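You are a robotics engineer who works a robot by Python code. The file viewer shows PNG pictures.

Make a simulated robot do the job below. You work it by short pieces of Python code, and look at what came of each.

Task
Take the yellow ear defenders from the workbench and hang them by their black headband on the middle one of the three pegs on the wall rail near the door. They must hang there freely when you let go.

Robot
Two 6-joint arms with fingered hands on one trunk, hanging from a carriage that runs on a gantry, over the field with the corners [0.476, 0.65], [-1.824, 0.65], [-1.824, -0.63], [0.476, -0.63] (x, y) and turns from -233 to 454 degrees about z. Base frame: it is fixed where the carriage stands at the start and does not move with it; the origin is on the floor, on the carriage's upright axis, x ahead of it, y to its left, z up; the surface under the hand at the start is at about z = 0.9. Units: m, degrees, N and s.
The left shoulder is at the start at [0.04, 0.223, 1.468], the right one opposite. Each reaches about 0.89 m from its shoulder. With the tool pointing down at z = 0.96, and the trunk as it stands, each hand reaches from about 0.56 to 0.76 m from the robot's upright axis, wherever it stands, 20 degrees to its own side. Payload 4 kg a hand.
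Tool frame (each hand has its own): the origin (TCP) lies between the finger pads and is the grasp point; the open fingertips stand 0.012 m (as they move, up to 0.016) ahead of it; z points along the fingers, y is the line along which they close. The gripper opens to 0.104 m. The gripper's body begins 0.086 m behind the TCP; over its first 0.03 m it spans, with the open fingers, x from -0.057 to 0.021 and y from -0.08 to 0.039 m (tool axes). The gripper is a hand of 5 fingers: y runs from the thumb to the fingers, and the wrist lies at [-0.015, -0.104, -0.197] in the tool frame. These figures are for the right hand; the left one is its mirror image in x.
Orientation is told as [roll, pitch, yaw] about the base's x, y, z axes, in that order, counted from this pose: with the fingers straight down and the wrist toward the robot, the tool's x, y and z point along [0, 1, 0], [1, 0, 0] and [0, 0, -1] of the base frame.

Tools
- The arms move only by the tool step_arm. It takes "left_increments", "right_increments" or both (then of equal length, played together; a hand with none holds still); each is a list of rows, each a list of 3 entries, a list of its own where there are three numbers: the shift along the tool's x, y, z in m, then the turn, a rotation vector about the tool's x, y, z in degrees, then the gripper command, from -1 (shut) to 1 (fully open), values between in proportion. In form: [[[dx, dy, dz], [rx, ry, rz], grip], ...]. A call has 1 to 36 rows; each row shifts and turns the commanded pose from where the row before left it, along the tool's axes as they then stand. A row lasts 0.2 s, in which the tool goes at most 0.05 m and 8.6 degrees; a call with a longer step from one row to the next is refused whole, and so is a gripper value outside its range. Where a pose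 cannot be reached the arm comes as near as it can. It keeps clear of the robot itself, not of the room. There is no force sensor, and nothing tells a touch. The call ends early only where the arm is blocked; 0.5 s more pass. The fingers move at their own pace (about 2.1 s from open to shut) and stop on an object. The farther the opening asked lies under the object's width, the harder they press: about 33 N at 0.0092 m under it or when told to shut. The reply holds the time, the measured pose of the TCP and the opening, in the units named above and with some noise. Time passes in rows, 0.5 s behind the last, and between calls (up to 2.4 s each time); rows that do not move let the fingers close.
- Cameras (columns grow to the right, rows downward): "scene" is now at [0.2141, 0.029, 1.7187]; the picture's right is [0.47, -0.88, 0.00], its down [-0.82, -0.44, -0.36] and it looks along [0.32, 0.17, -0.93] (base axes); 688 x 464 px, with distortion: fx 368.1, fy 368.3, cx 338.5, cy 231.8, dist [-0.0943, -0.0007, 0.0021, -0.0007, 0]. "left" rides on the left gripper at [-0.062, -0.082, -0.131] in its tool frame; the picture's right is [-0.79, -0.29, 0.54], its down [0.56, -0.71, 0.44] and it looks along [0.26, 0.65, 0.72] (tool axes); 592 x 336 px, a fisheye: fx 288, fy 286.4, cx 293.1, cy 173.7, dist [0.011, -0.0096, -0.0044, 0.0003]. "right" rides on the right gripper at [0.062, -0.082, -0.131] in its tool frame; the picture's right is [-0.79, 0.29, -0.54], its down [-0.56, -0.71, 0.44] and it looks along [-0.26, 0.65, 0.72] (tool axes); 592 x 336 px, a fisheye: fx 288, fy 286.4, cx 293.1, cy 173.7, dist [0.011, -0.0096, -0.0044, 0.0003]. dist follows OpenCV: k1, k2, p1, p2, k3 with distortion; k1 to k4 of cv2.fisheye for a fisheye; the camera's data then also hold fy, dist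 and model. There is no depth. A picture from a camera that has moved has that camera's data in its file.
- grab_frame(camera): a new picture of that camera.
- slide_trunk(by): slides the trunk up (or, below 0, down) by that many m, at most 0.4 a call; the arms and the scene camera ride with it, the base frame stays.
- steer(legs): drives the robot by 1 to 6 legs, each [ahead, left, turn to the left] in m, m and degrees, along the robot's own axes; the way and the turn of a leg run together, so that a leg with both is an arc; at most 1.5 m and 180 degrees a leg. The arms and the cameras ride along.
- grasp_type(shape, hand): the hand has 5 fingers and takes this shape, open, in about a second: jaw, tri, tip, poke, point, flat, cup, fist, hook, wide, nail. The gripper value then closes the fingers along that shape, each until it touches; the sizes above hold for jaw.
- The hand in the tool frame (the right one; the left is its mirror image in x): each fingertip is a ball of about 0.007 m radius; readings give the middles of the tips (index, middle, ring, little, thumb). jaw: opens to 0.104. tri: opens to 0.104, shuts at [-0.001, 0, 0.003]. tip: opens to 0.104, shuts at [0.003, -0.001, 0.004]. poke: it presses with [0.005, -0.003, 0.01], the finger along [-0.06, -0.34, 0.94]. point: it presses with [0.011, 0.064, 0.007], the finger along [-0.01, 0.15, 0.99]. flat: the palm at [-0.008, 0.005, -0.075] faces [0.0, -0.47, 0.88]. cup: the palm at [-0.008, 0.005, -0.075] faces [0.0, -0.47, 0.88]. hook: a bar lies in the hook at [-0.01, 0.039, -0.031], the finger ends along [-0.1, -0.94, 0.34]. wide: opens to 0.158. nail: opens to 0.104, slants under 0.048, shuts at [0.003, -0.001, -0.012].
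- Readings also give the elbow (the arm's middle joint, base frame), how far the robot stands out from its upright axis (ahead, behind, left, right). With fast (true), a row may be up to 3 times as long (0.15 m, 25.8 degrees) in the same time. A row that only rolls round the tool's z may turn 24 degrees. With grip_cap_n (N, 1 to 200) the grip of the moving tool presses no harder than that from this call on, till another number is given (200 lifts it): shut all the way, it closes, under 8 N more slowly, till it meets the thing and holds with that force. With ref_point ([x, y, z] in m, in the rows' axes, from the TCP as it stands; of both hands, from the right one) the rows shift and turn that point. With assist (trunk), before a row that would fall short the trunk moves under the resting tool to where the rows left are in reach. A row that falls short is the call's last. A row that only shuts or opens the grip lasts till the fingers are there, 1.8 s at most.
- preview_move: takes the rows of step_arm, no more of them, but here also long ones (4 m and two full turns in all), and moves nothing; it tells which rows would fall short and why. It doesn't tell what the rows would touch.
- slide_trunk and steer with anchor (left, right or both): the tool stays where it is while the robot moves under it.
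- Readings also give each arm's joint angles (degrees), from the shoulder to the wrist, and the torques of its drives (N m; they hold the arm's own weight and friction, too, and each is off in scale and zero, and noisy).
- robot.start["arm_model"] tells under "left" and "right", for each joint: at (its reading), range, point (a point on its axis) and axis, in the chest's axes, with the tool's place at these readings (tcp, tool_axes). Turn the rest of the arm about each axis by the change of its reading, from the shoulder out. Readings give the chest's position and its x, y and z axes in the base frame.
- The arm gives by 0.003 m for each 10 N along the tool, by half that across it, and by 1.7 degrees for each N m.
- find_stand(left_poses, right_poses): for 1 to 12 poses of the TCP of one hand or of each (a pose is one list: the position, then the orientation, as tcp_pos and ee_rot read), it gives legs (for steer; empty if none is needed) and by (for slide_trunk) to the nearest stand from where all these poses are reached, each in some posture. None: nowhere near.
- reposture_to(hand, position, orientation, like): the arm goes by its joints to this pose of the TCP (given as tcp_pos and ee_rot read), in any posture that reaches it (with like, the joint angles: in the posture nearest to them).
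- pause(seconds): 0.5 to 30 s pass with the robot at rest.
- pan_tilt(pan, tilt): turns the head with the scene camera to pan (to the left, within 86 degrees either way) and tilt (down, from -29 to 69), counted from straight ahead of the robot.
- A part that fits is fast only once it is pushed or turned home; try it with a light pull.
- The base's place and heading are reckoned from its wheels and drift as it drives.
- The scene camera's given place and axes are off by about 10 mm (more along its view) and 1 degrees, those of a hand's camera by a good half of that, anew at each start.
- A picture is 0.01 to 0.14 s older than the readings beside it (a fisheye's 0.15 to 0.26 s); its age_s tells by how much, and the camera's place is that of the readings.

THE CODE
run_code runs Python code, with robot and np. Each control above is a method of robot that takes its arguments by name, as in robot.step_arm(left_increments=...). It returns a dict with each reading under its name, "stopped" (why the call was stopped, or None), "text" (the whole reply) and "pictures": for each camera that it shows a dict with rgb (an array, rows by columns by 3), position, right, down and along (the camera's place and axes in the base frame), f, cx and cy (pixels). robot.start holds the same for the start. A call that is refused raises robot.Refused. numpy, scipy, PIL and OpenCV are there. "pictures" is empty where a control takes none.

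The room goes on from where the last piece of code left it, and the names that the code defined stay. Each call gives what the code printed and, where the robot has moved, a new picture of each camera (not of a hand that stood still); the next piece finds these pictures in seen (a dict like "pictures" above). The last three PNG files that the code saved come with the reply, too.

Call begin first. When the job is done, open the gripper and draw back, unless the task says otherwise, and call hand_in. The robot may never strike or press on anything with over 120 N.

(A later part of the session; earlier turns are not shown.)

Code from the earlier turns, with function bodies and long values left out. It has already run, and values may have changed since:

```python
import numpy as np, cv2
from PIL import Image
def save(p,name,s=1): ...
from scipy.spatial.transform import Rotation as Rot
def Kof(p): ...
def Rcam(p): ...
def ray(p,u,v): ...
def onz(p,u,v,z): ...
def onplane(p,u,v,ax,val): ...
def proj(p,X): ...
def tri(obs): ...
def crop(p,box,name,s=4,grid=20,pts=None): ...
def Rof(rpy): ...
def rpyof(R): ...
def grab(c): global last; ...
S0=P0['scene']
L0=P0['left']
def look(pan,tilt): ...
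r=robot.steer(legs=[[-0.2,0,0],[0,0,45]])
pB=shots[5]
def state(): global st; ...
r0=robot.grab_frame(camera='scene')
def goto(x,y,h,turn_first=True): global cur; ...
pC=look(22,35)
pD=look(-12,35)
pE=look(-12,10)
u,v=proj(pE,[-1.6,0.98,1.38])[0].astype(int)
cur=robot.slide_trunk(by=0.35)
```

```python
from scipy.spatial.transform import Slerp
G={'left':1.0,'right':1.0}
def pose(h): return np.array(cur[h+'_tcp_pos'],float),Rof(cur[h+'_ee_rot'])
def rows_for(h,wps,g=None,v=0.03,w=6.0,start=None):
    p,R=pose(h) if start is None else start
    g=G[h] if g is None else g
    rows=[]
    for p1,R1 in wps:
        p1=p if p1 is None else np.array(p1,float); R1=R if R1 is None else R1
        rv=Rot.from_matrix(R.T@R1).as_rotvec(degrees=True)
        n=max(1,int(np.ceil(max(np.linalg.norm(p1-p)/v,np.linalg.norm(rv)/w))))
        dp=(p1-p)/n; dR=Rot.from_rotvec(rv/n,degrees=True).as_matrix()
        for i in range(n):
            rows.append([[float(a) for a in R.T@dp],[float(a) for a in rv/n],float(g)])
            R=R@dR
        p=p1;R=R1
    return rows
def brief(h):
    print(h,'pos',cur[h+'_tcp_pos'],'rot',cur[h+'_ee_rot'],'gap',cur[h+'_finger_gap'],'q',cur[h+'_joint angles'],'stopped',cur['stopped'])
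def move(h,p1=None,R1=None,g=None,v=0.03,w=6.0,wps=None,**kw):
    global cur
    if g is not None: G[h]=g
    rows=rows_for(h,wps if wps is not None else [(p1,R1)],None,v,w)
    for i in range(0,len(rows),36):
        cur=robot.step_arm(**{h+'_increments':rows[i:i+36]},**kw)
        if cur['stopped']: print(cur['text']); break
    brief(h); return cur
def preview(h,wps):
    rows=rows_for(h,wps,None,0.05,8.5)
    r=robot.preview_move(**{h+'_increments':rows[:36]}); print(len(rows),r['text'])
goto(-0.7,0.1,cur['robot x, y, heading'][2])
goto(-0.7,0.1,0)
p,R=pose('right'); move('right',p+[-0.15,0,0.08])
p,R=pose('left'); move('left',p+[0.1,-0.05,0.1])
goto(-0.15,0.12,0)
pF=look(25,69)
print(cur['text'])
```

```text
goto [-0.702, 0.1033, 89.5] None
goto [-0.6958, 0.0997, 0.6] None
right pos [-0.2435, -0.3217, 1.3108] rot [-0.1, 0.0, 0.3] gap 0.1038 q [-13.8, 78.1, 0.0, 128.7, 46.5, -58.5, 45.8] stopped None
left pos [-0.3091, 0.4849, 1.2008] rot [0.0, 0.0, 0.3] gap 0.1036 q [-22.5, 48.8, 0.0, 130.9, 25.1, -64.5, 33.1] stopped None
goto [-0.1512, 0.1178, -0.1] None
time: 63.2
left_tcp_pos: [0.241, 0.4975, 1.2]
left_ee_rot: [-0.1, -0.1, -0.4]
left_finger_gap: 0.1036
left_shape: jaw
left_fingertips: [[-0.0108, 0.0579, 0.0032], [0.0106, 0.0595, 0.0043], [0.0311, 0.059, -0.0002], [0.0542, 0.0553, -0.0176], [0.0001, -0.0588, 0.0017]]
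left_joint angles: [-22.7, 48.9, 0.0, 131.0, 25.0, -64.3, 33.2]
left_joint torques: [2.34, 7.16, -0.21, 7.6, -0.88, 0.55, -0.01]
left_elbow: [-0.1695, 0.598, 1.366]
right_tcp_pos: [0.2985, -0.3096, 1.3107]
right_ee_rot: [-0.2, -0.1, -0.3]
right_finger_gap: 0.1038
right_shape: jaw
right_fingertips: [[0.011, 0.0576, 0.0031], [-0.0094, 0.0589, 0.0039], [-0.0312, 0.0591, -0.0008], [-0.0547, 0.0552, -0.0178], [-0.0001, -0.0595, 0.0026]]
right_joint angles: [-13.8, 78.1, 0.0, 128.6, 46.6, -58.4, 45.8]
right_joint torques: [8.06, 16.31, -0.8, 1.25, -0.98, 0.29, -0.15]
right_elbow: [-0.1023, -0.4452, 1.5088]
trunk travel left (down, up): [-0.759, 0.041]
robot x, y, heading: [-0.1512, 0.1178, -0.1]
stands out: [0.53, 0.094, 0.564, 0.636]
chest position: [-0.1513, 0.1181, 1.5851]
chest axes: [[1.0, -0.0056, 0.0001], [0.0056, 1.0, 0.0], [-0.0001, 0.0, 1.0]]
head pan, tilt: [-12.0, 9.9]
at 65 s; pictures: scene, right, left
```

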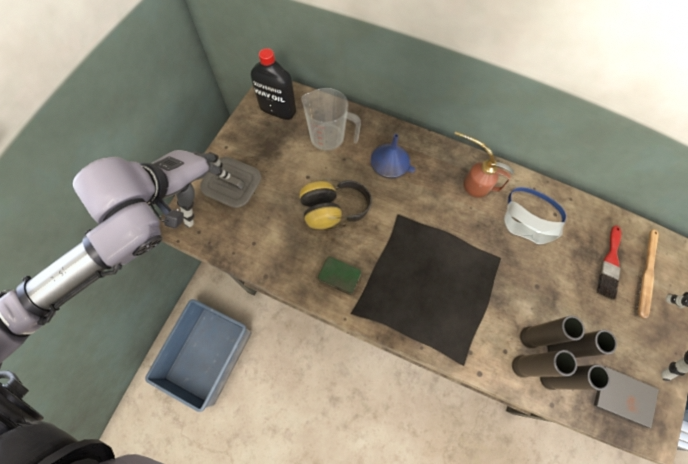

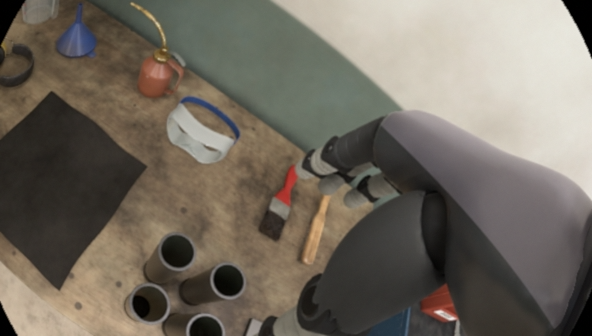

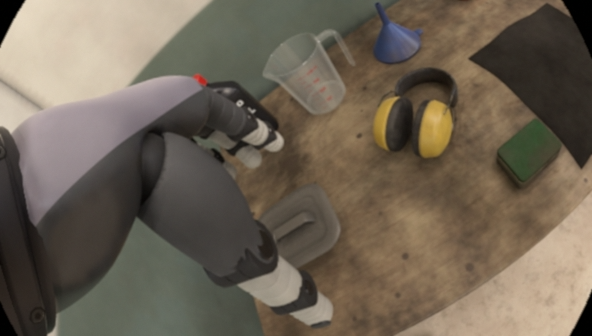

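```python
V=[L0,seen['left']]
def hshot(h='left'):
    robot.pause(seconds=0.5); return grab(h)
camT=np.array([-0.062,-0.082,-0.131])
R=Rof([-10,25,0]); 
p=np.array([0.41,0.33,1.22])-R@camT
print(p)
preview('left',[(p,R)])
```

```text
[0.4252 0.3683 1.0587]
6 every row is in reach
left fingertips at the last pose, as now bent (base frame): [[0.477, 0.358, 1.033], [0.476, 0.379, 1.028], [0.476, 0.4, 1.029], [0.478, 0.427, 1.043], [0.371, 0.369, 1.082]]
at 65 s; pictures: scene
```

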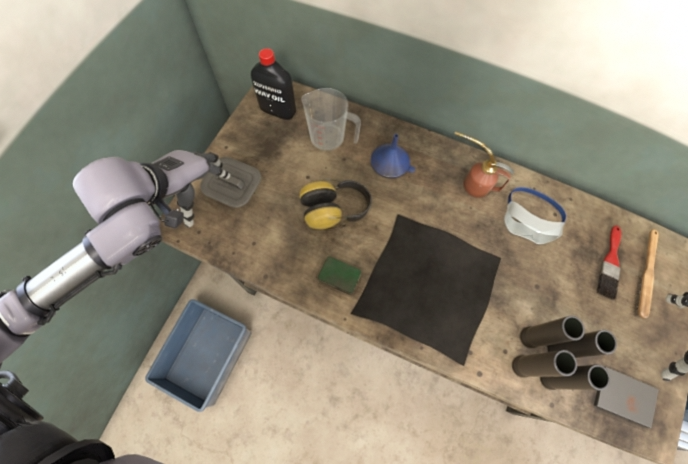

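```python
print('jug',onz(pF,326,138,0.9),onz(S0,277,138,0.9), tri([(S0,243,85),(pF,302,96),(V[1],264,73)]))
R=Rof([-10,25,0]); 
p=np.array([0.41,0.31,1.24])-R@camT
move('left',wps=[(p+[0,0,0.05],R),(p,R)])
V.append(hshot()); save(V[-1],'a.png',2)
```

```text
jug [0.6586 0.456  0.9   ] [0.6544 0.4519 0.9   ] (array([0.6455, 0.5091, 1.0744]), [array([-0.6,  1.3]), array([ 1.7, -0.1]), array([-2.2,  0.5])])
left pos [0.4265, 0.3494, 1.0784] rot [-10.0, 25.3, 0.1] gap 0.1036 q [32.9, 0.0, 0.0, 61.2, 8.0, -81.9, 5.4] stopped None
at 68 s; pictures: scene, left, a.png
```

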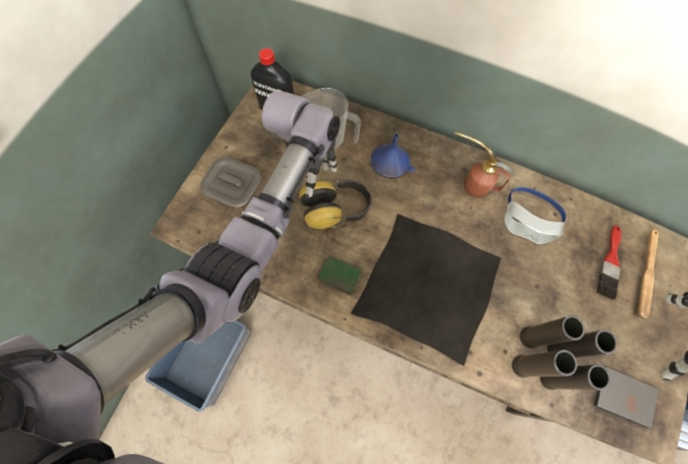

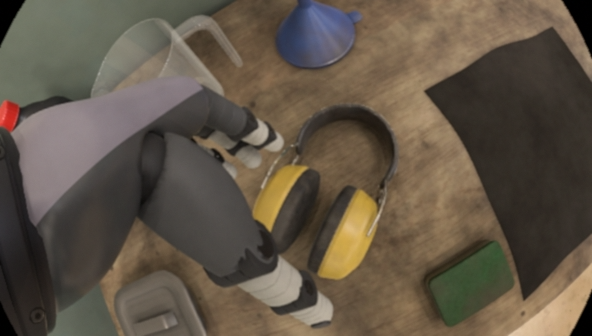

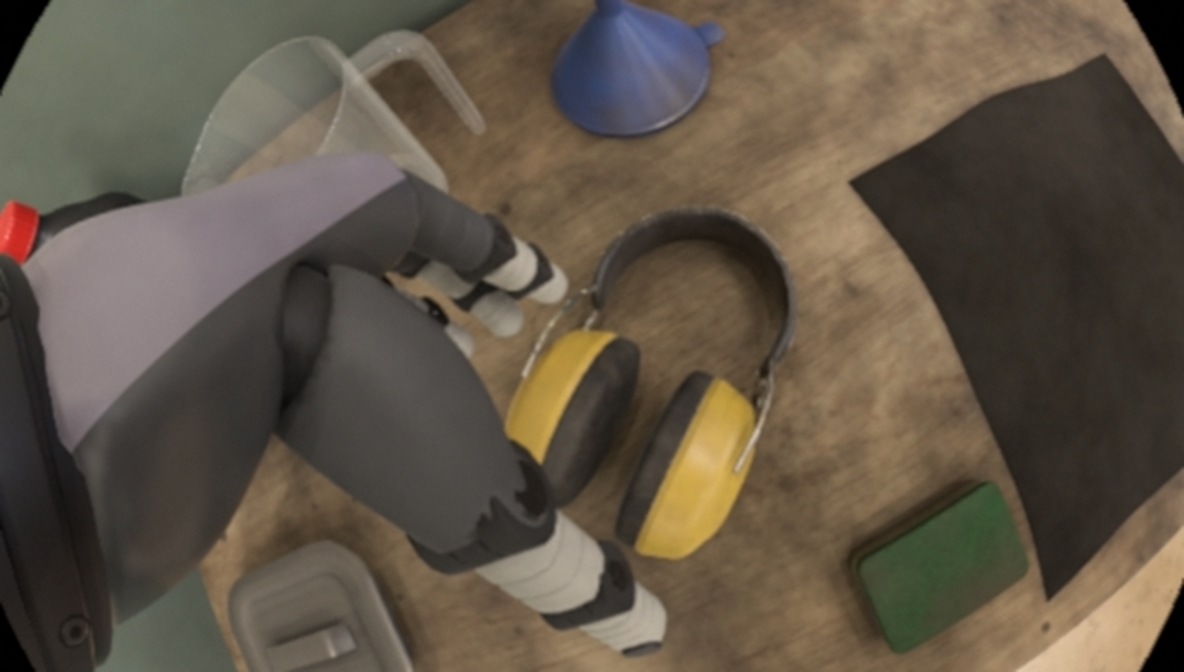

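```python
R=Rof([-10,28,0]); 
p=np.array([0.45,0.38,1.22])-R@camT
move('left',p,R)
V.append(hshot())
R=Rof([0,0,30])
move('left',wps=[(p+[-0.05,0,0.05],None),([0.40,0.38,1.06],R)])
V.append(hshot())
def ortho(p,z,name,c=(0.46,0.32),half=0.13,res=0.00028,ang=0,pts=None):
    n=int(2*half/res)
    a=(np.arange(n)-n/2)*res
    U,W=np.meshgrid(a,a)   # right = -y, up=+x
    X=np.c_[c[0]-W.ravel(),c[1]-U.ravel(),np.full(n*n,z)]
    uv=proj(p,X).astype(np.float32)
    im=cv2.remap(np.asarray(p['rgb']).astype(np.uint8),uv[:,0].reshape(n,n),uv[:,1].reshape(n,n),cv2.INTER_CUBIC)
    im=np.ascontiguousarray(im)
    for gx in np.arange(np.ceil((c[0]-half)/0.02)*0.02,c[0]+half,0.02):
        r=int((c[0]-gx)/res+n/2); cv2.putText(im,'%.2f'%gx,(2,r+4),0,0.4,(0,255,255),1)
        for gy in np.arange(np.ceil((c[1]-half)/0.02)*0.02,c[1]+half,0.02):
            cc=int((c[1]-gy)/res+n/2); cv2.circle(im,(cc,r),1,(0,255,255),-1); cv2.putText(im,'%.2f'%gy,(cc-14,12),0,0.4,(0,255,255),1)
    Image.fromarray(im).save(name)
ortho(V[2],0.94,'a.png');ortho(V[3],0.94,'b.png');save(V[4],'c.png',2)
```

```text
left pos [0.4562, 0.4177, 1.0574] rot [-10.2, 27.8, -0.2] gap 0.1036 q [50.0, 6.4, 0.0, 26.1, 13.9, -67.8, -3.2] stopped None
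left pos [0.4005, 0.3801, 1.0609] rot [0.1, -0.2, 30.1] gap 0.1036 q [12.4, -7.3, 0.0, 78.5, -28.9, -60.0, 37.6] stopped None
at 72 s; pictures: scene, left, a.png, b.png, c.png
```

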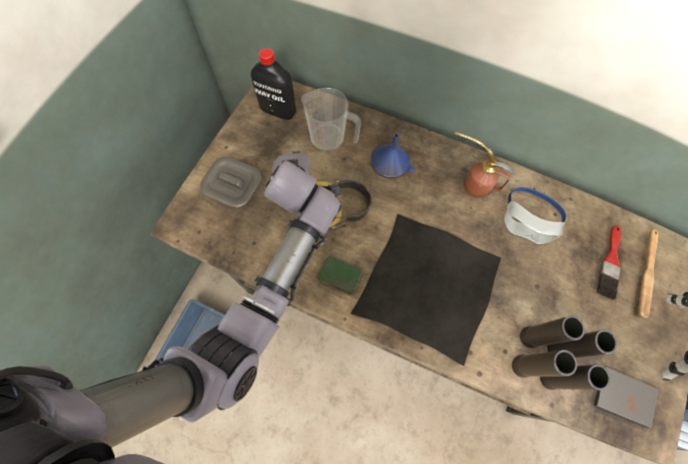

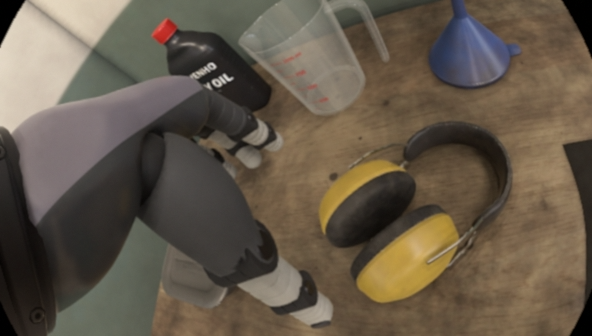

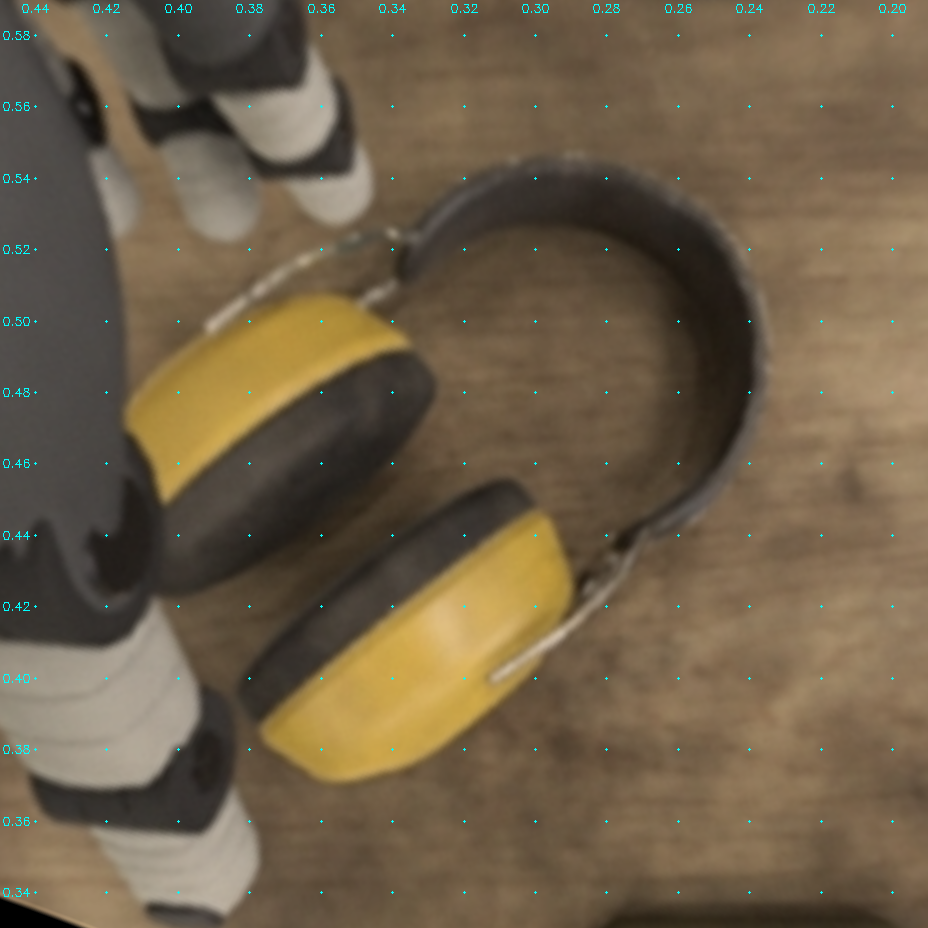

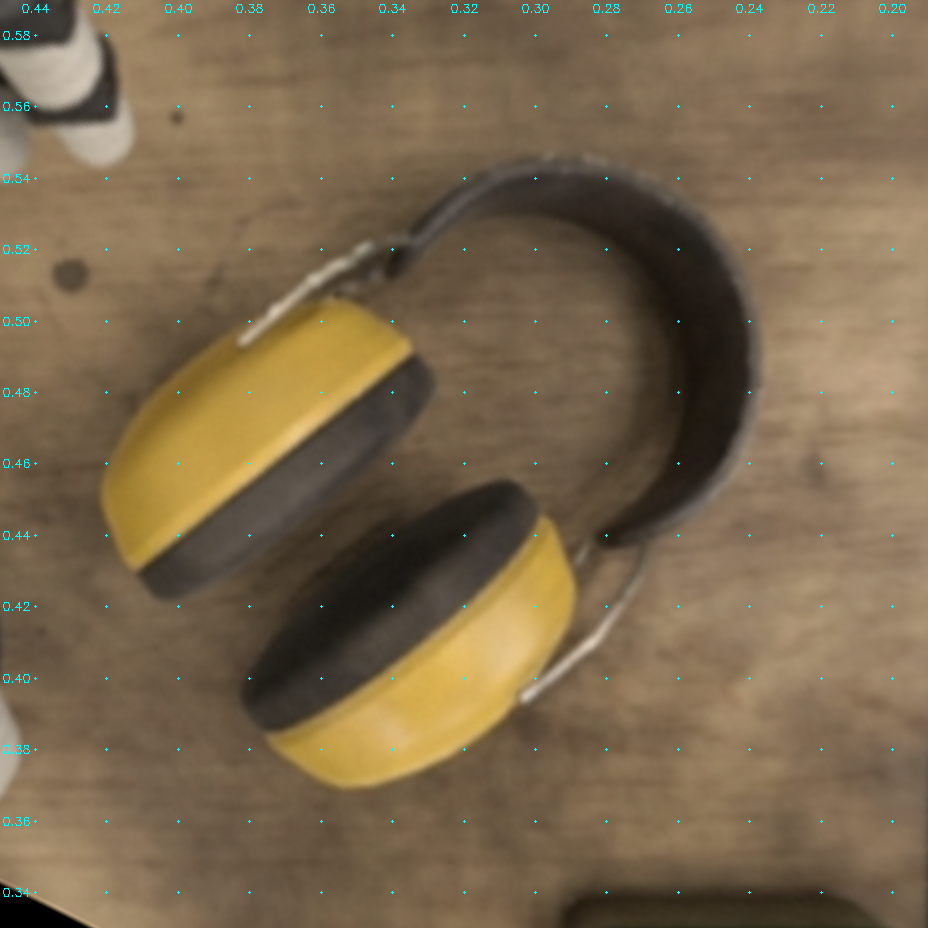

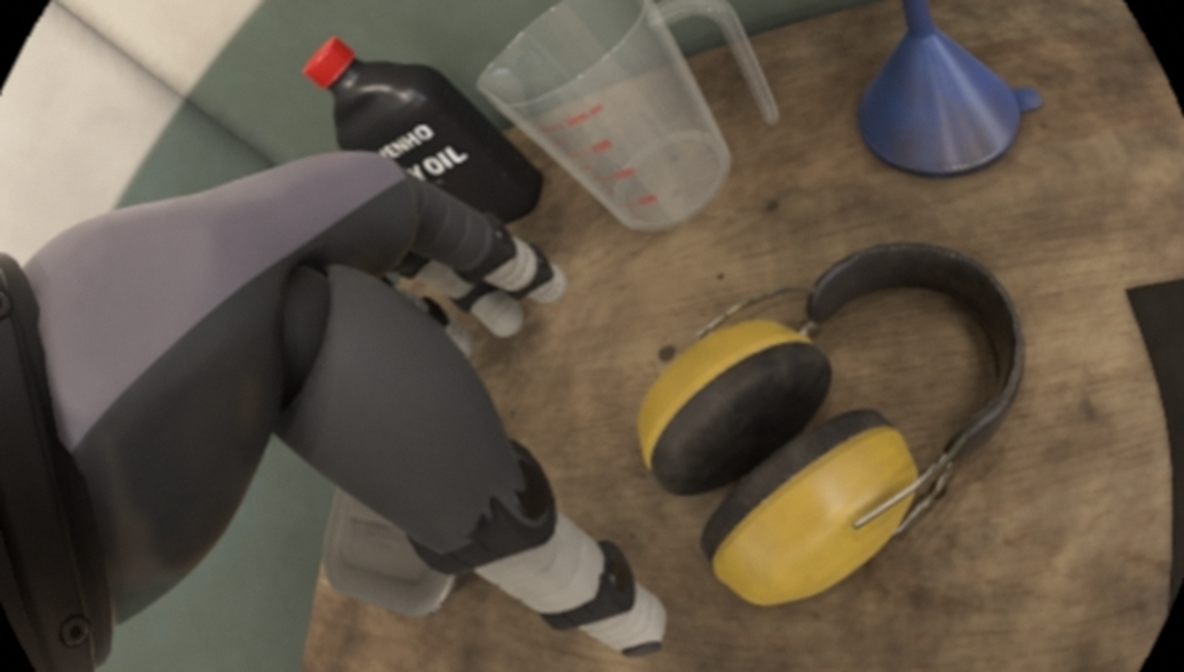

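```python
def o2px(p,z,c,r,cc=(0.46,0.32),half=0.13,res=0.00028):
    n=int(2*half/res)
    X=[cc[0]-(r-n/2)*res,cc[1]-(c-n/2)*res,z]
    return (p,*proj(p,X)[0])
print('near wire end',tri([o2px(V[2],.94,492,679),o2px(V[3],.94,523,699),(V[4],428,261.5),(V[0],379,35)]))
print('near wire end',tri([o2px(V[2],.94,492,679),o2px(V[3],.94,523,699),(V[4],428,261.5)]))
print('far wire end',tri([o2px(V[2],.94,208,328),o2px(V[3],.94,242,343),(V[4],349,167.5)]))
print('stain',tri([o2px(V[3],.94,71,276),(V[4],333.5,176.5),(V[0],271.5,100)]))
print('stain2',tri([o2px(V[3],.94,177,118),(V[4],360,138)]))
print('cloth corner',tri([(V[2],425,91),(V[4],563.5,144.5),(V[1],470,60)]))
print('band near top end',tri([o2px(V[2],.94,635,535),o2px(V[3],.94,650,537),(V[4],474,224)]))
print('band far top end',tri([o2px(V[2],.94,410,240),o2px(V[3],.94,415,240),(V[4],405,146)]))
ortho(V[4],0.94,'a.png');ortho(V[1],0.94,'b.png')
```

```text
near wire end (array([0.4002, 0.3132, 0.9772]), [array([-0.5,  1.5]), array([1.4, 1. ]), array([ 3.8, -2.6]), array([-2.4,  1.7])])
near wire end (array([0.4003, 0.314 , 0.9754]), [array([-1.4,  1.7]), array([-0.1,  1.2]), array([ 3.2, -2.3])])
far wire end (array([0.4863, 0.3829, 0.9794]), [array([-1.3,  1. ]), array([-0. ,  1.7]), array([ 2.4, -1.9])])
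stain (array([0.5177, 0.436 , 0.9105]), [array([-0.1,  1.6]), array([ 1.3, -1.3]), array([-0.5,  0.2])])
stain2 (array([0.5667, 0.4033, 0.9112]), [array([-0.3,  1.4]), array([ 0.7, -1. ])])
cloth corner (array([0.5149, 0.1612, 0.9099]), [array([1.3, 1. ]), array([ 2.3, -1.4]), array([-1.7,  1. ])])
band near top end (array([0.4371, 0.2753, 0.9497]), [array([-0.7,  2.7]), array([-1.4,  4.2]), array([ 5.2, -6.9])])
band far top end (array([0.5188, 0.3363, 0.9496]), [array([-1.4,  1.1]), array([-0.1,  1.6]), array([ 2.4, -2. ])])
at 72 s; pictures: a.png, b.png
```

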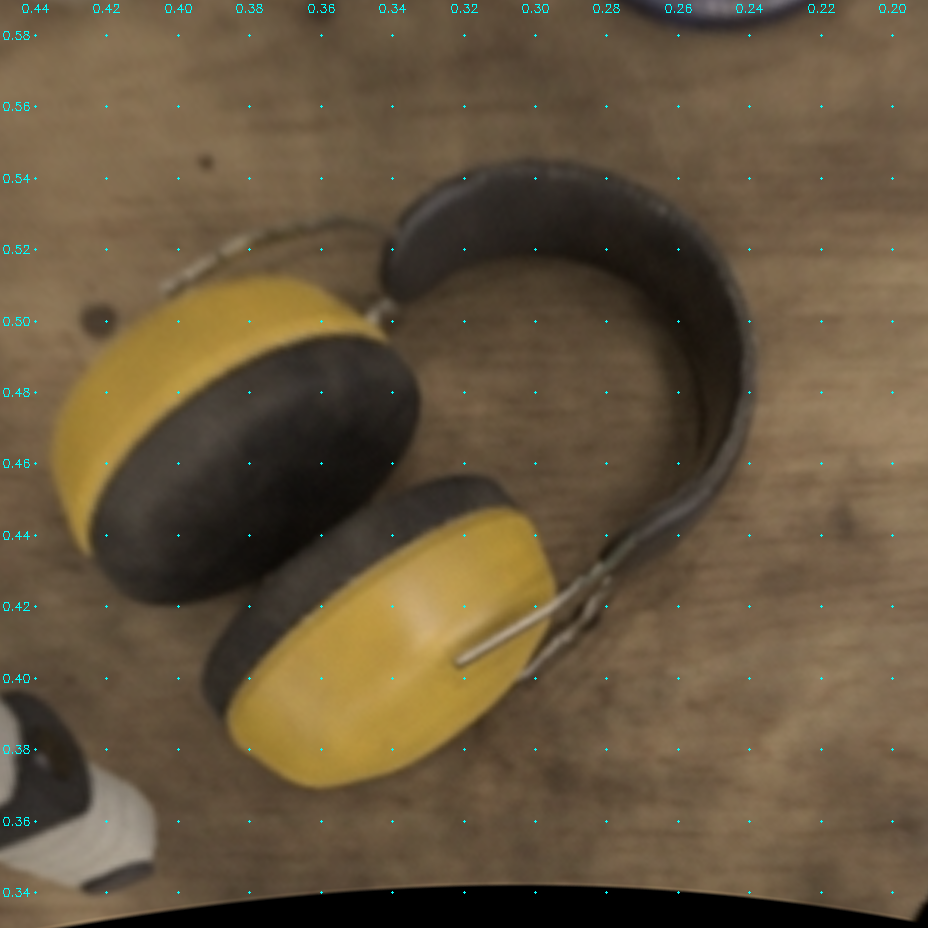

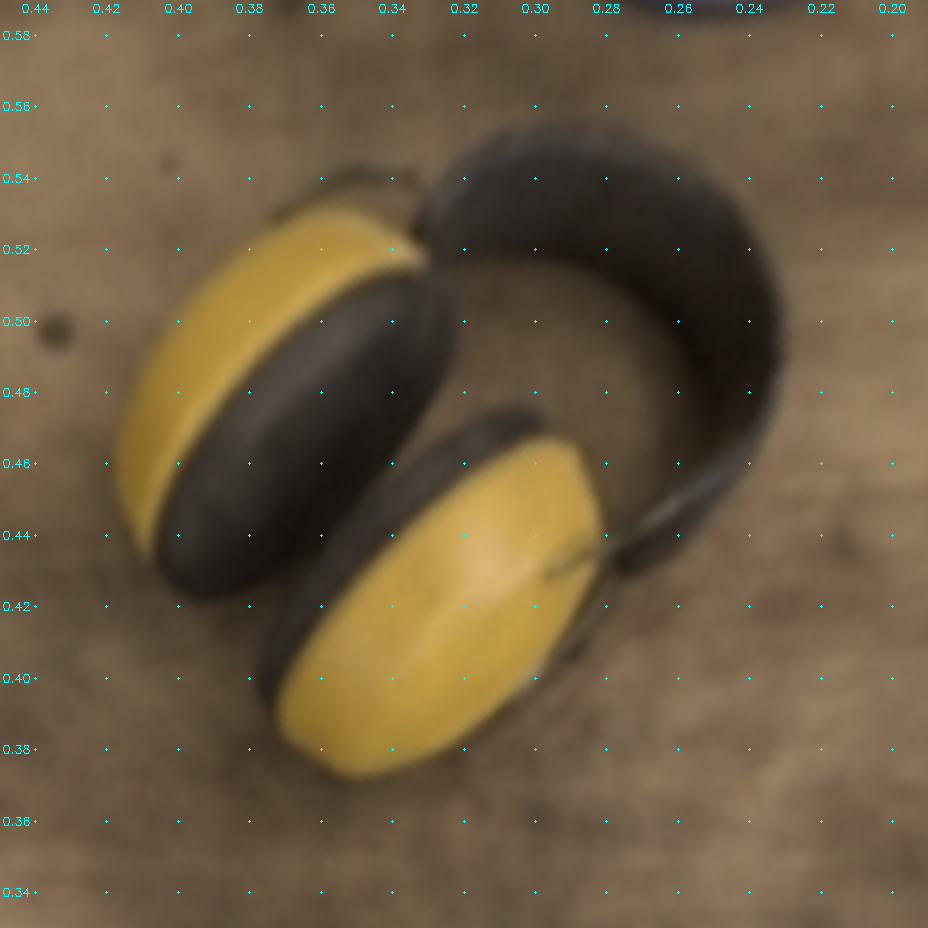

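```python
for pp,rr in [([0.36,0.20,1.10],[0,15,-35]),([0.36,0.25,1.16],[15,5,10]),([0.42,0.30,1.12],[-15,10,55])]:
    move('left',pp,Rof(rr)); V.append(hshot())
def corr(p,c):
    q=dict(p); R=Rcam(p); R2=R@Rot.from_rotvec(c[:3]).as_matrix()
    q['position']=np.array(p['position'])+R@c[3:6]; q['right'],q['down'],q['along']=R2.T
    return q
def orthoimg(p,z,c=(0.47,0.22),half=0.33,res=0.001):
    n=int(2*half/res); a=(np.arange(n)-n/2)*res
    U,W=np.meshgrid(a,a)
    X=np.c_[c[0]-W.ravel(),c[1]-U.ravel(),np.full(n*n,z)]
    uv=proj(p,X).astype(np.float32)
    im=cv2.remap(np.asarray(p['rgb']).astype(np.uint8),uv[:,0].reshape(n,n),uv[:,1].reshape(n,n),cv2.INTER_LINEAR)
    return im,uv.reshape(n,n,2)
VV=V[1:]
O=[orthoimg(p,0.903) for p in VV]
Image.fromarray(np.vstack([np.hstack([o[0] for o in O[:3]]),np.hstack([o[0] for o in O[3:6]])])).resize((1485,990)).save('a.png')
```

```text
left pos [0.3888, 0.3315, 1.0725] rot [1.8, 3.7, 12.5] gap 0.1036 q [11.8, -11.1, 0.0, 84.2, -21.0, -64.1, 15.1] stopped None
left pos [0.3888, 0.3313, 1.0724] rot [1.8, 3.8, 12.5] gap 0.1036 q [11.8, -11.1, 0.0, 84.1, -21.0, -64.1, 15.2] stopped None
left pos [0.3894, 0.3306, 1.0724] rot [1.8, 3.8, 12.5] gap 0.1036 q [11.9, -11.2, 0.0, 84.0, -21.2, -64.1, 15.2] stopped None
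at 76 s; pictures: scene, left, a.png
```

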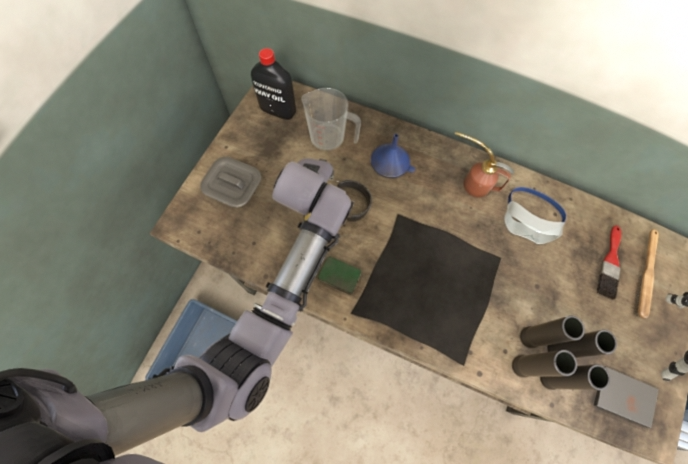

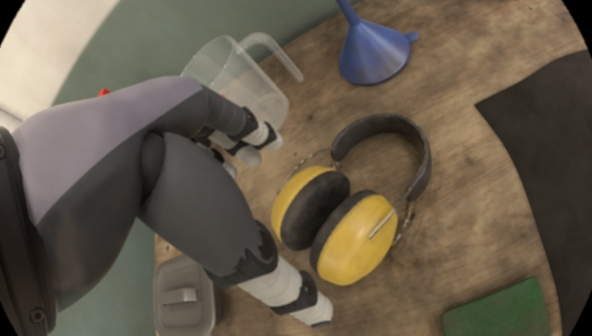

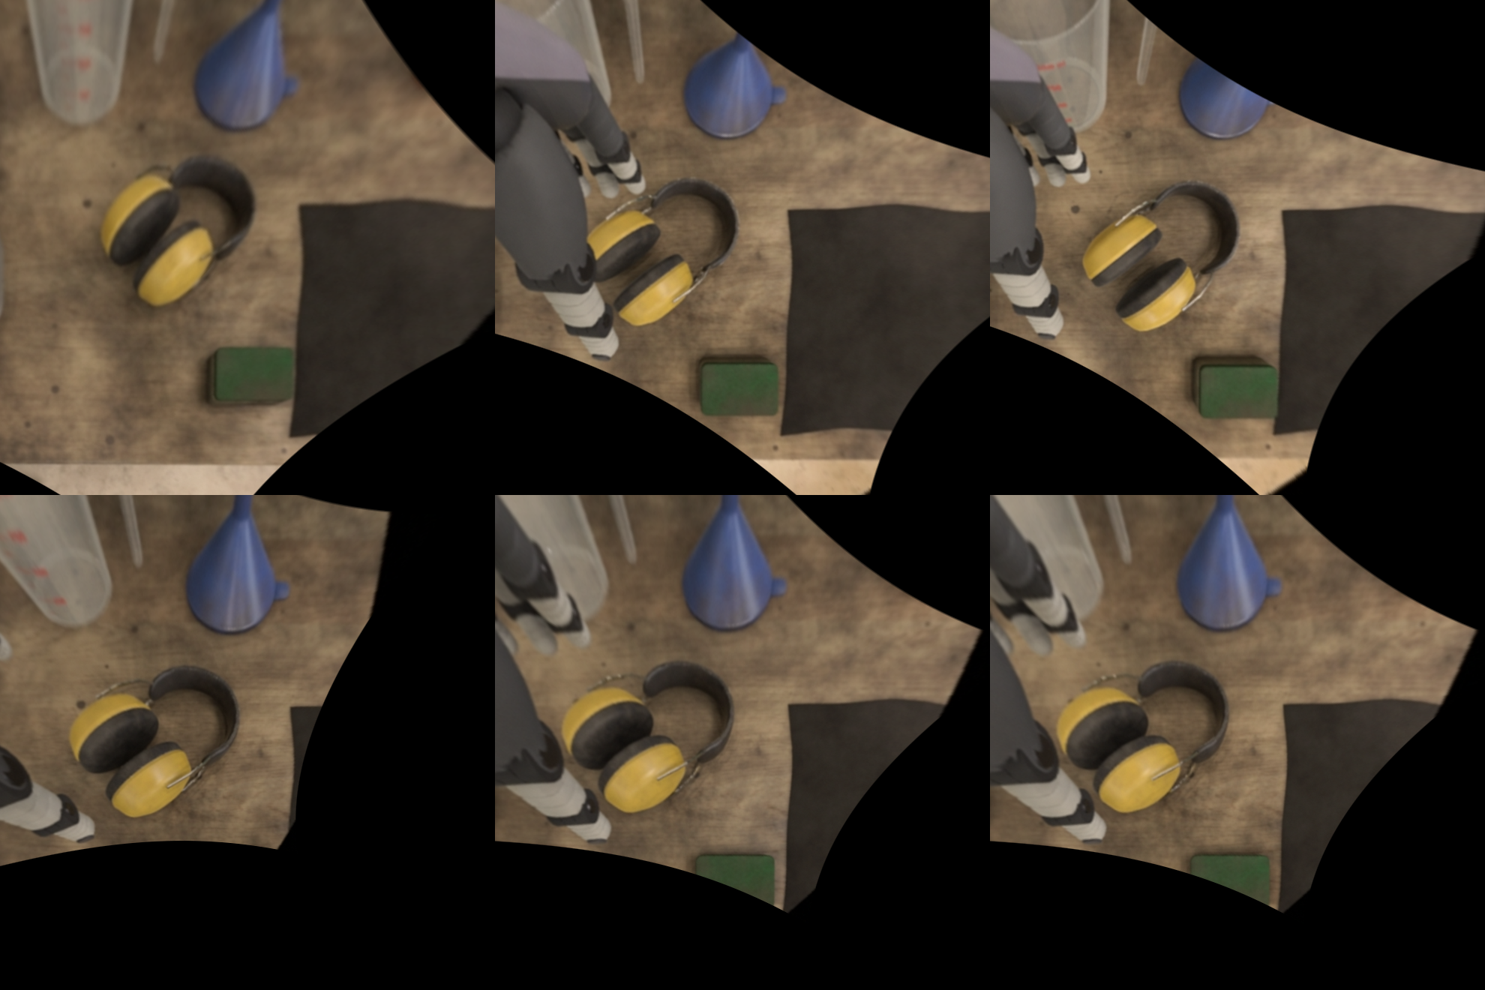

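```python
print(cur['text'])
V=V[:6]
for pp,rr in [([0.40,0.45,1.12],[0,10,-35]),([0.36,0.5,1.16],[15,5,-10]),([0.42,0.40,1.12],[-15,10,45])]:
    preview('left',[(pp,Rof(rr))])
```

```text
time: 75.4
left_tcp_pos: [0.3894, 0.3306, 1.0724]
left_ee_rot: [1.8, 3.8, 12.5]
left_finger_gap: 0.1036
left_shape: jaw
left_fingertips: [[-0.0108, 0.0579, 0.0032], [0.0106, 0.0595, 0.0043], [0.0311, 0.059, -0.0002], [0.0542, 0.0553, -0.0176], [0.0001, -0.0588, 0.0017]]
left_joint angles: [11.9, -11.2, 0.0, 84.0, -21.2, -64.1, 15.2]
left_joint torques: [8.55, -2.25, -0.12, 9.72, -0.87, 0.57, 0.07]
left_elbow: [-0.0121, 0.2738, 1.2605]
left hand out of reach, approached as far as the arm can: row 1 (row 1: the arm would meet the robot's body; short by 0.008 m and 6.0 degrees)
right_tcp_pos: [0.2989, -0.3096, 1.3106]
right_ee_rot: [-0.1, -0.1, -0.3]
right_finger_gap: 0.1038
right_shape: jaw
right_fingertips: [[0.011, 0.0576, 0.0031], [-0.0094, 0.0589, 0.0039], [-0.0312, 0.0591, -0.0008], [-0.0547, 0.0552, -0.0178], [-0.0001, -0.0595, 0.0026]]
right_joint angles: [-13.8, 78.1, 0.0, 128.6, 46.6, -58.4, 45.8]
right_joint torques: [8.48, 16.86, -0.51, 1.02, -0.96, 0.34, -0.16]
right_elbow: [-0.1061, -0.4418, 1.5099]
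left joints allow a turn about the tool's z of: [130.0, 0.0]
trunk travel left (down, up): [-0.759, 0.041]
robot x, y, heading: [-0.1507, 0.1178, -0.1]
stands out: [0.617, 0.094, 0.292, 0.636]
chest position: [-0.1509, 0.118, 1.5851]
chest axes: [[1.0, -0.0056, 0.0], [0.0056, 1.0, -0.0001], [0.0, 0.0001, 1.0]]
head pan, tilt: [24.9, 68.8]
6 every row is in reach
left fingertips at the last pose, as now bent (base frame): [[0.439, 0.41, 1.106], [0.452, 0.427, 1.105], [0.464, 0.443, 1.109], [0.477, 0.464, 1.127], [0.351, 0.484, 1.127]]
4 every row is in reach
left fingertips at the last pose, as now bent (base frame): [[0.413, 0.481, 1.148], [0.418, 0.502, 1.153], [0.422, 0.52, 1.162], [0.423, 0.539, 1.186], [0.3, 0.511, 1.162]]
5 every row is in reach
left fingertips at the last pose, as now bent (base frame): [[0.467, 0.434, 1.109], [0.453, 0.448, 1.103], [0.438, 0.462, 1.101], [0.416, 0.48, 1.113], [0.378, 0.359, 1.128]]
at 76 s; pictures: scene
```

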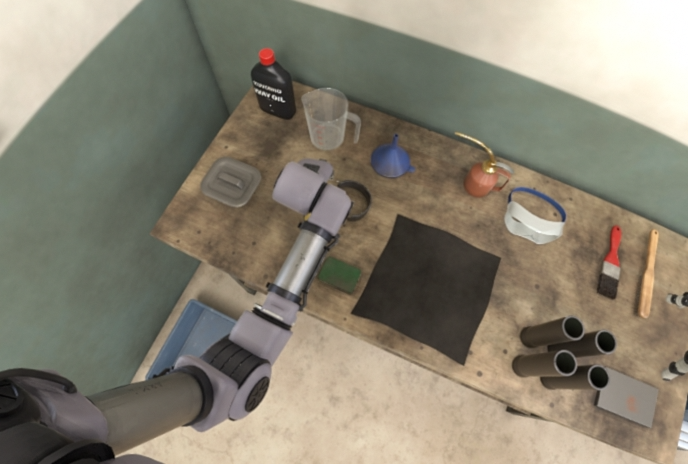

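```python
def move(h,p1=None,R1=None,g=None,v=0.03,w=6.0,wps=None,**kw):
    global cur
    if g is not None: G[h]=g
    rows=rows_for(h,wps if wps is not None else [(p1,R1)],None,v,w)
    ok=True
    for i in range(0,len(rows),36):
        cur=robot.step_arm(**{h+'_increments':rows[i:i+36]},**kw)
        bad=[l for l in cur['text'].split('\n') if 'out of reach' in l or 'blocked' in l or 'short' in l]
        if cur['stopped'] or bad: print('!!',cur['stopped'],bad); ok=False; break
    brief(h); return ok
for pp,rr in [([0.40,0.45,1.12],[0,10,-35]),([0.36,0.5,1.16],[15,5,-10]),([0.42,0.40,1.12],[-15,10,45])]:
    move('left',pp,Rof(rr)); V.append(hshot())
from scipy.optimize import least_squares
def woodmask(im):
    hsv=cv2.cvtColor(im,cv2.COLOR_RGB2HSV)
    m=((hsv[...,0]>8)&(hsv[...,0]<22)&(hsv[...,1]>60)&(hsv[...,1]<135)&(hsv[...,2]>50)).astype(np.uint8)
    m=cv2.morphologyEx(m,cv2.MORPH_CLOSE,np.ones((5,5),np.uint8))
    return m
def matches(VV,z,c0,hw=16,sr=14,thr=0.75):
    O=[orthoimg(corr(p,c0[i]),z,c=(0.47,0.3),half=0.3) for i,p in enumerate(VV)]
    Gs=[];Ms=[]
    for im,uv in O:
        g=cv2.cvtColor(im,cv2.COLOR_RGB2GRAY).astype(np.float32)
        Gs.append(cv2.GaussianBlur(g,(0,0),1.5)-cv2.GaussianBlur(g,(0,0),6))
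        m=woodmask(im); m[560:]=0
        Ms.append(cv2.erode(m,np.ones((2*hw+9,2*hw+9),np.uint8),borderValue=0))
    out=[]
    n=Gs[0].shape[0]
    for i in range(len(VV)):
        for j in range(i+1,len(VV)):
            for r in range(hw+sr,n-hw-sr,20):
                for c in range(hw+sr,n-hw-sr,20):
                    if not(Ms[i][r,c] and Ms[j][r,c]): continue
                    T=Gs[i][r-hw:r+hw+1,c-hw:c+hw+1]
                    S=cv2.matchTemplate(Gs[j][r-hw-sr:r+hw+sr+1,c-hw-sr:c+hw+sr+1],T,cv2.TM_CCOEFF_NORMED)
                    _,mx,_,(x,y)=cv2.minMaxLoc(S)
                    if mx<thr or x in(0,2*sr) or y in(0,2*sr): continue
                    dx=0.5*(S[y,x-1]-S[y,x+1])/(S[y,x-1]-2*mx+S[y,x+1]); dy=0.5*(S[y-1,x]-S[y+1,x])/(S[y-1,x]-2*mx+S[y+1,x])
                    uvj=cv2.getRectSubPix(O[j][1][...,0].copy(),(1,1),(float(c+x-sr+dx),float(r+y-sr+dy)))[0,0],cv2.getRectSubPix(O[j][1][...,1].copy(),(1,1),(float(c+x-sr+dx),float(r+y-sr+dy)))[0,0]
                    out.append((i,j,O[i][1][r,c],np.array(uvj)))
    return out
VV=V[1:]
M=matches(VV,0.903,[np.zeros(6)]*len(VV)); print(len(M))
def camdir(p,uv):
    o,d=ray(p,*uv); return Rcam(p).T@d
I=np.array([m[0] for m in M]);J=np.array([m[1] for m in M])
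Di=np.array([camdir(VV[m[0]],m[2]) for m in M]);Dj=np.array([camdir(VV[m[1]],m[3]) for m in M])
Rs=np.array([Rcam(p) for p in VV]);Ps=np.array([p['position'] for p in VV])
def res(x):
    dR=Rot.from_rotvec(x[:3]).as_matrix()
    def hit(I,D):
        o=Ps[I]+Rs[I]@x[3:6]; d=np.einsum('nij,nj->ni',Rs[I]@dR,D)
        return o+d*((x[6]-o[:,2])/d[:,2])[:,None]
    e=(hit(I,Di)-hit(J,Dj))[:,:2].ravel()/0.001
    return np.r_[e,x[:3]/0.01*3,x[3:6]/0.005*3]
s=least_squares(res,np.r_[np.zeros(6),0.903],loss='soft_l1')
print(np.degrees(s.x[:3]),s.x[3:],np.median(np.abs(res(np.r_[np.zeros(6),0.903]))),np.median(np.abs(s.fun)))
cL=s.x[:6]
tipsT=np.array(cur['left_fingertips']); p,R=pose('left')
crop(corr(V[-1],cL),(180,100,380,336),'a.png',4,0,pts=p+tipsT@R.T)
crop(V[-1],(180,100,380,336),'b.png',4,0,pts=p+tipsT@R.T)
```

```text
left pos [0.3988, 0.4509, 1.1202] rot [0.1, 10.1, -34.6] gap 0.1036 q [22.3, 14.9, 0.0, 83.8, 29.8, -84.1, -34.5] stopped None
left pos [0.36, 0.5004, 1.1605] rot [14.7, 4.7, -10.2] gap 0.1036 q [8.7, 15.8, 0.0, 104.2, 8.1, -78.4, -12.0] stopped None
left pos [0.4199, 0.4004, 1.118] rot [-14.7, 10.1, 45.0] gap 0.1036 q [17.2, -0.4, 0.0, 86.2, -11.3, -75.4, 51.7] stopped None
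2058
[-1.0253  0.5003  0.1914] [ 0.0042  0.0059 -0.0016  0.8992] 4.783940231172762 0.48888094312288244
at 84 s; pictures: scene, left, a.png, b.png
```

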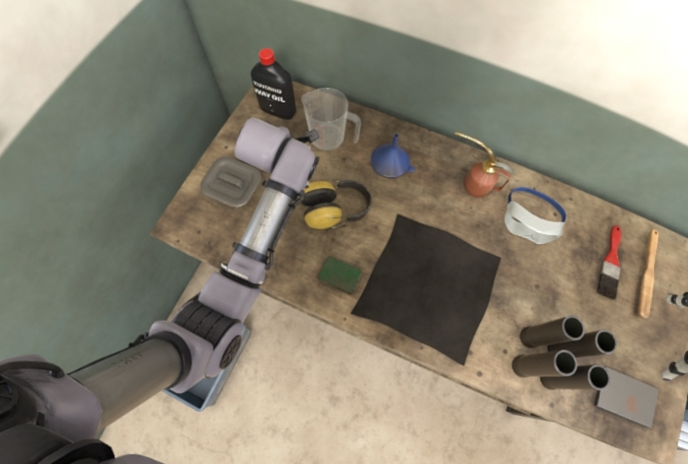

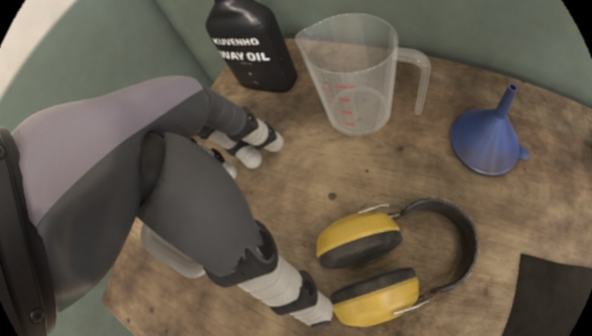

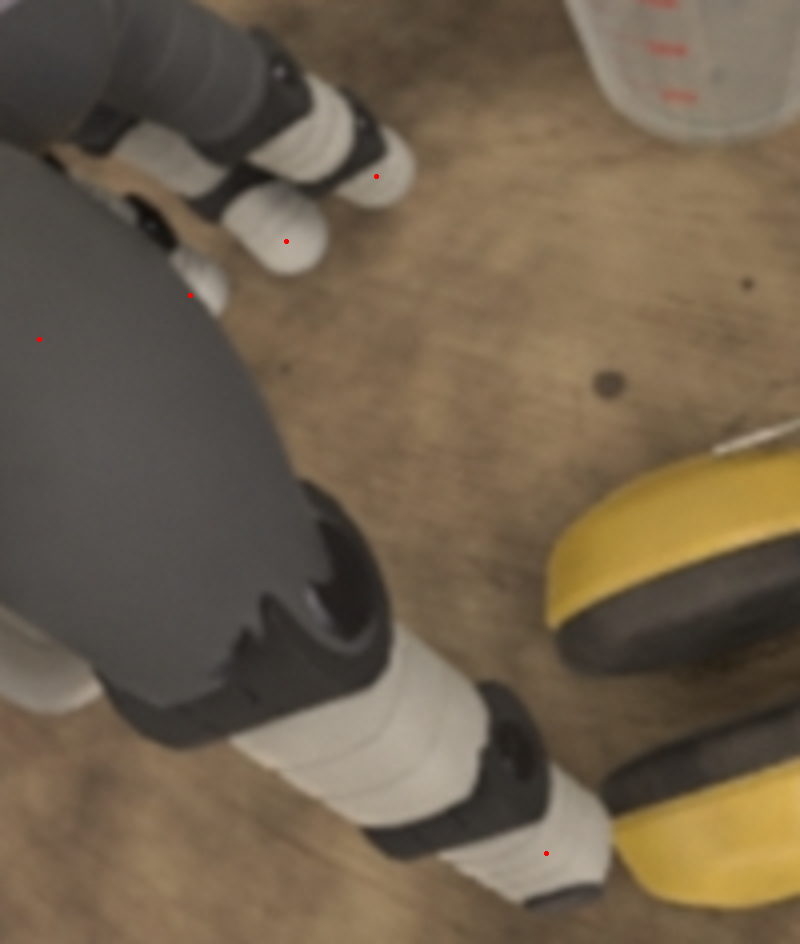

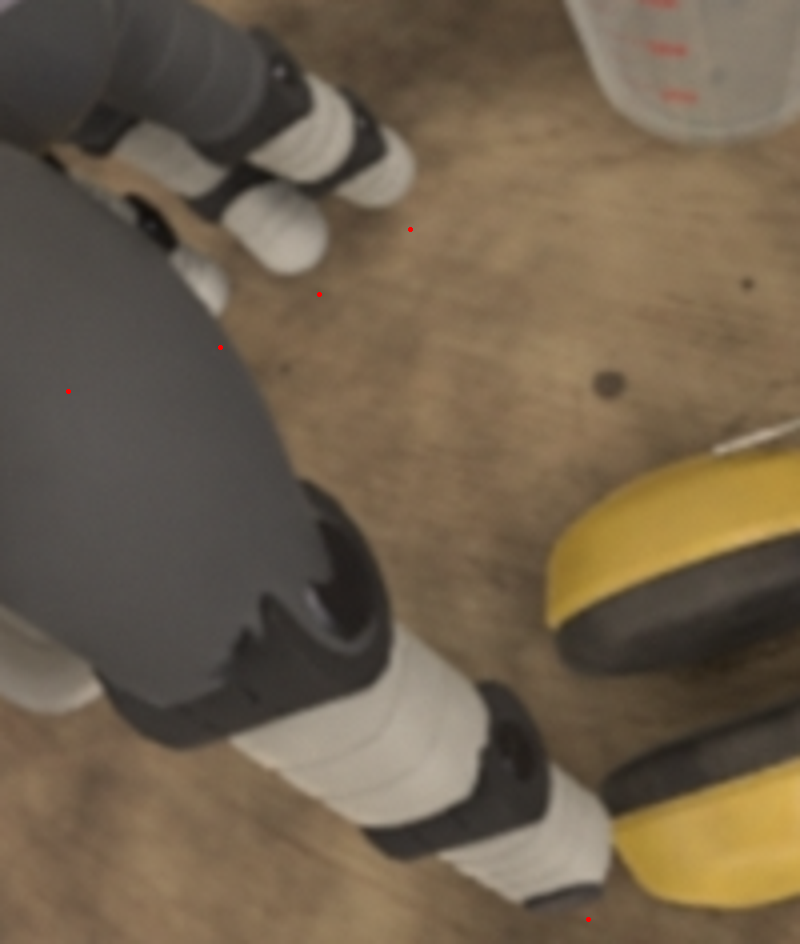

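```python
C=[corr(p,cL) for p in V]
def sw(o): 
    for p,c in zip(V,C):
        if o[0] is p: return (c,o[1],o[2])
def T(obs): return tri([sw(o) for o in obs])
print('near wire end',T([o2px(V[2],.94,492,679),o2px(V[3],.94,523,699),(V[4],428,261.5)]))
print('near wire low end',T([o2px(V[4],.94,523,679),o2px(V[1],.94,522,682)]))
print('far wire end',T([o2px(V[2],.94,208,328),o2px(V[3],.94,242,343),(V[4],349,167.5)]))
# carve the yellow shells
def ymask(p):
    hsv=cv2.cvtColor(np.asarray(p['rgb']).astype(np.uint8),cv2.COLOR_RGB2HSV)
    return ((hsv[...,0]>16)&(hsv[...,0]<30)&(hsv[...,1]>125)&(hsv[...,2]>100)).astype(np.uint8)
ortho(C[3],0.937,'a.png');ortho(C[8],0.937,'b.png');ortho(C[7],0.937,'c.png')
for c in C: print(c['position'])
```

```text
near wire end (array([0.3885, 0.3113, 0.9727]), [array([ 0. , -0.2]), array([ 0.2, -0.7]), array([-0.7,  0.8])])
near wire low end (array([0.393 , 0.2994, 0.9172]), [array([-0.6, -0.5]), array([0.4, 0. ])])
far wire end (array([0.4763, 0.3815, 0.9707]), [array([ 0.4, -0.6]), array([-0.1,  0.3]), array([-0.5,  0.2])])
[0.2028 0.3734 1.1082]
[0.1532 0.4377 1.3275]
[0.4037 0.3113 1.2394]
[0.4419 0.381  1.2197]
[0.3553 0.2829 1.1856]
[0.3254 0.2509 1.2019]
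[0.3116 0.4359 1.2599]
[0.2669 0.4236 1.2735]
[0.3955 0.3365 1.2699]
at 84 s; pictures: a.png, b.png, c.png
```

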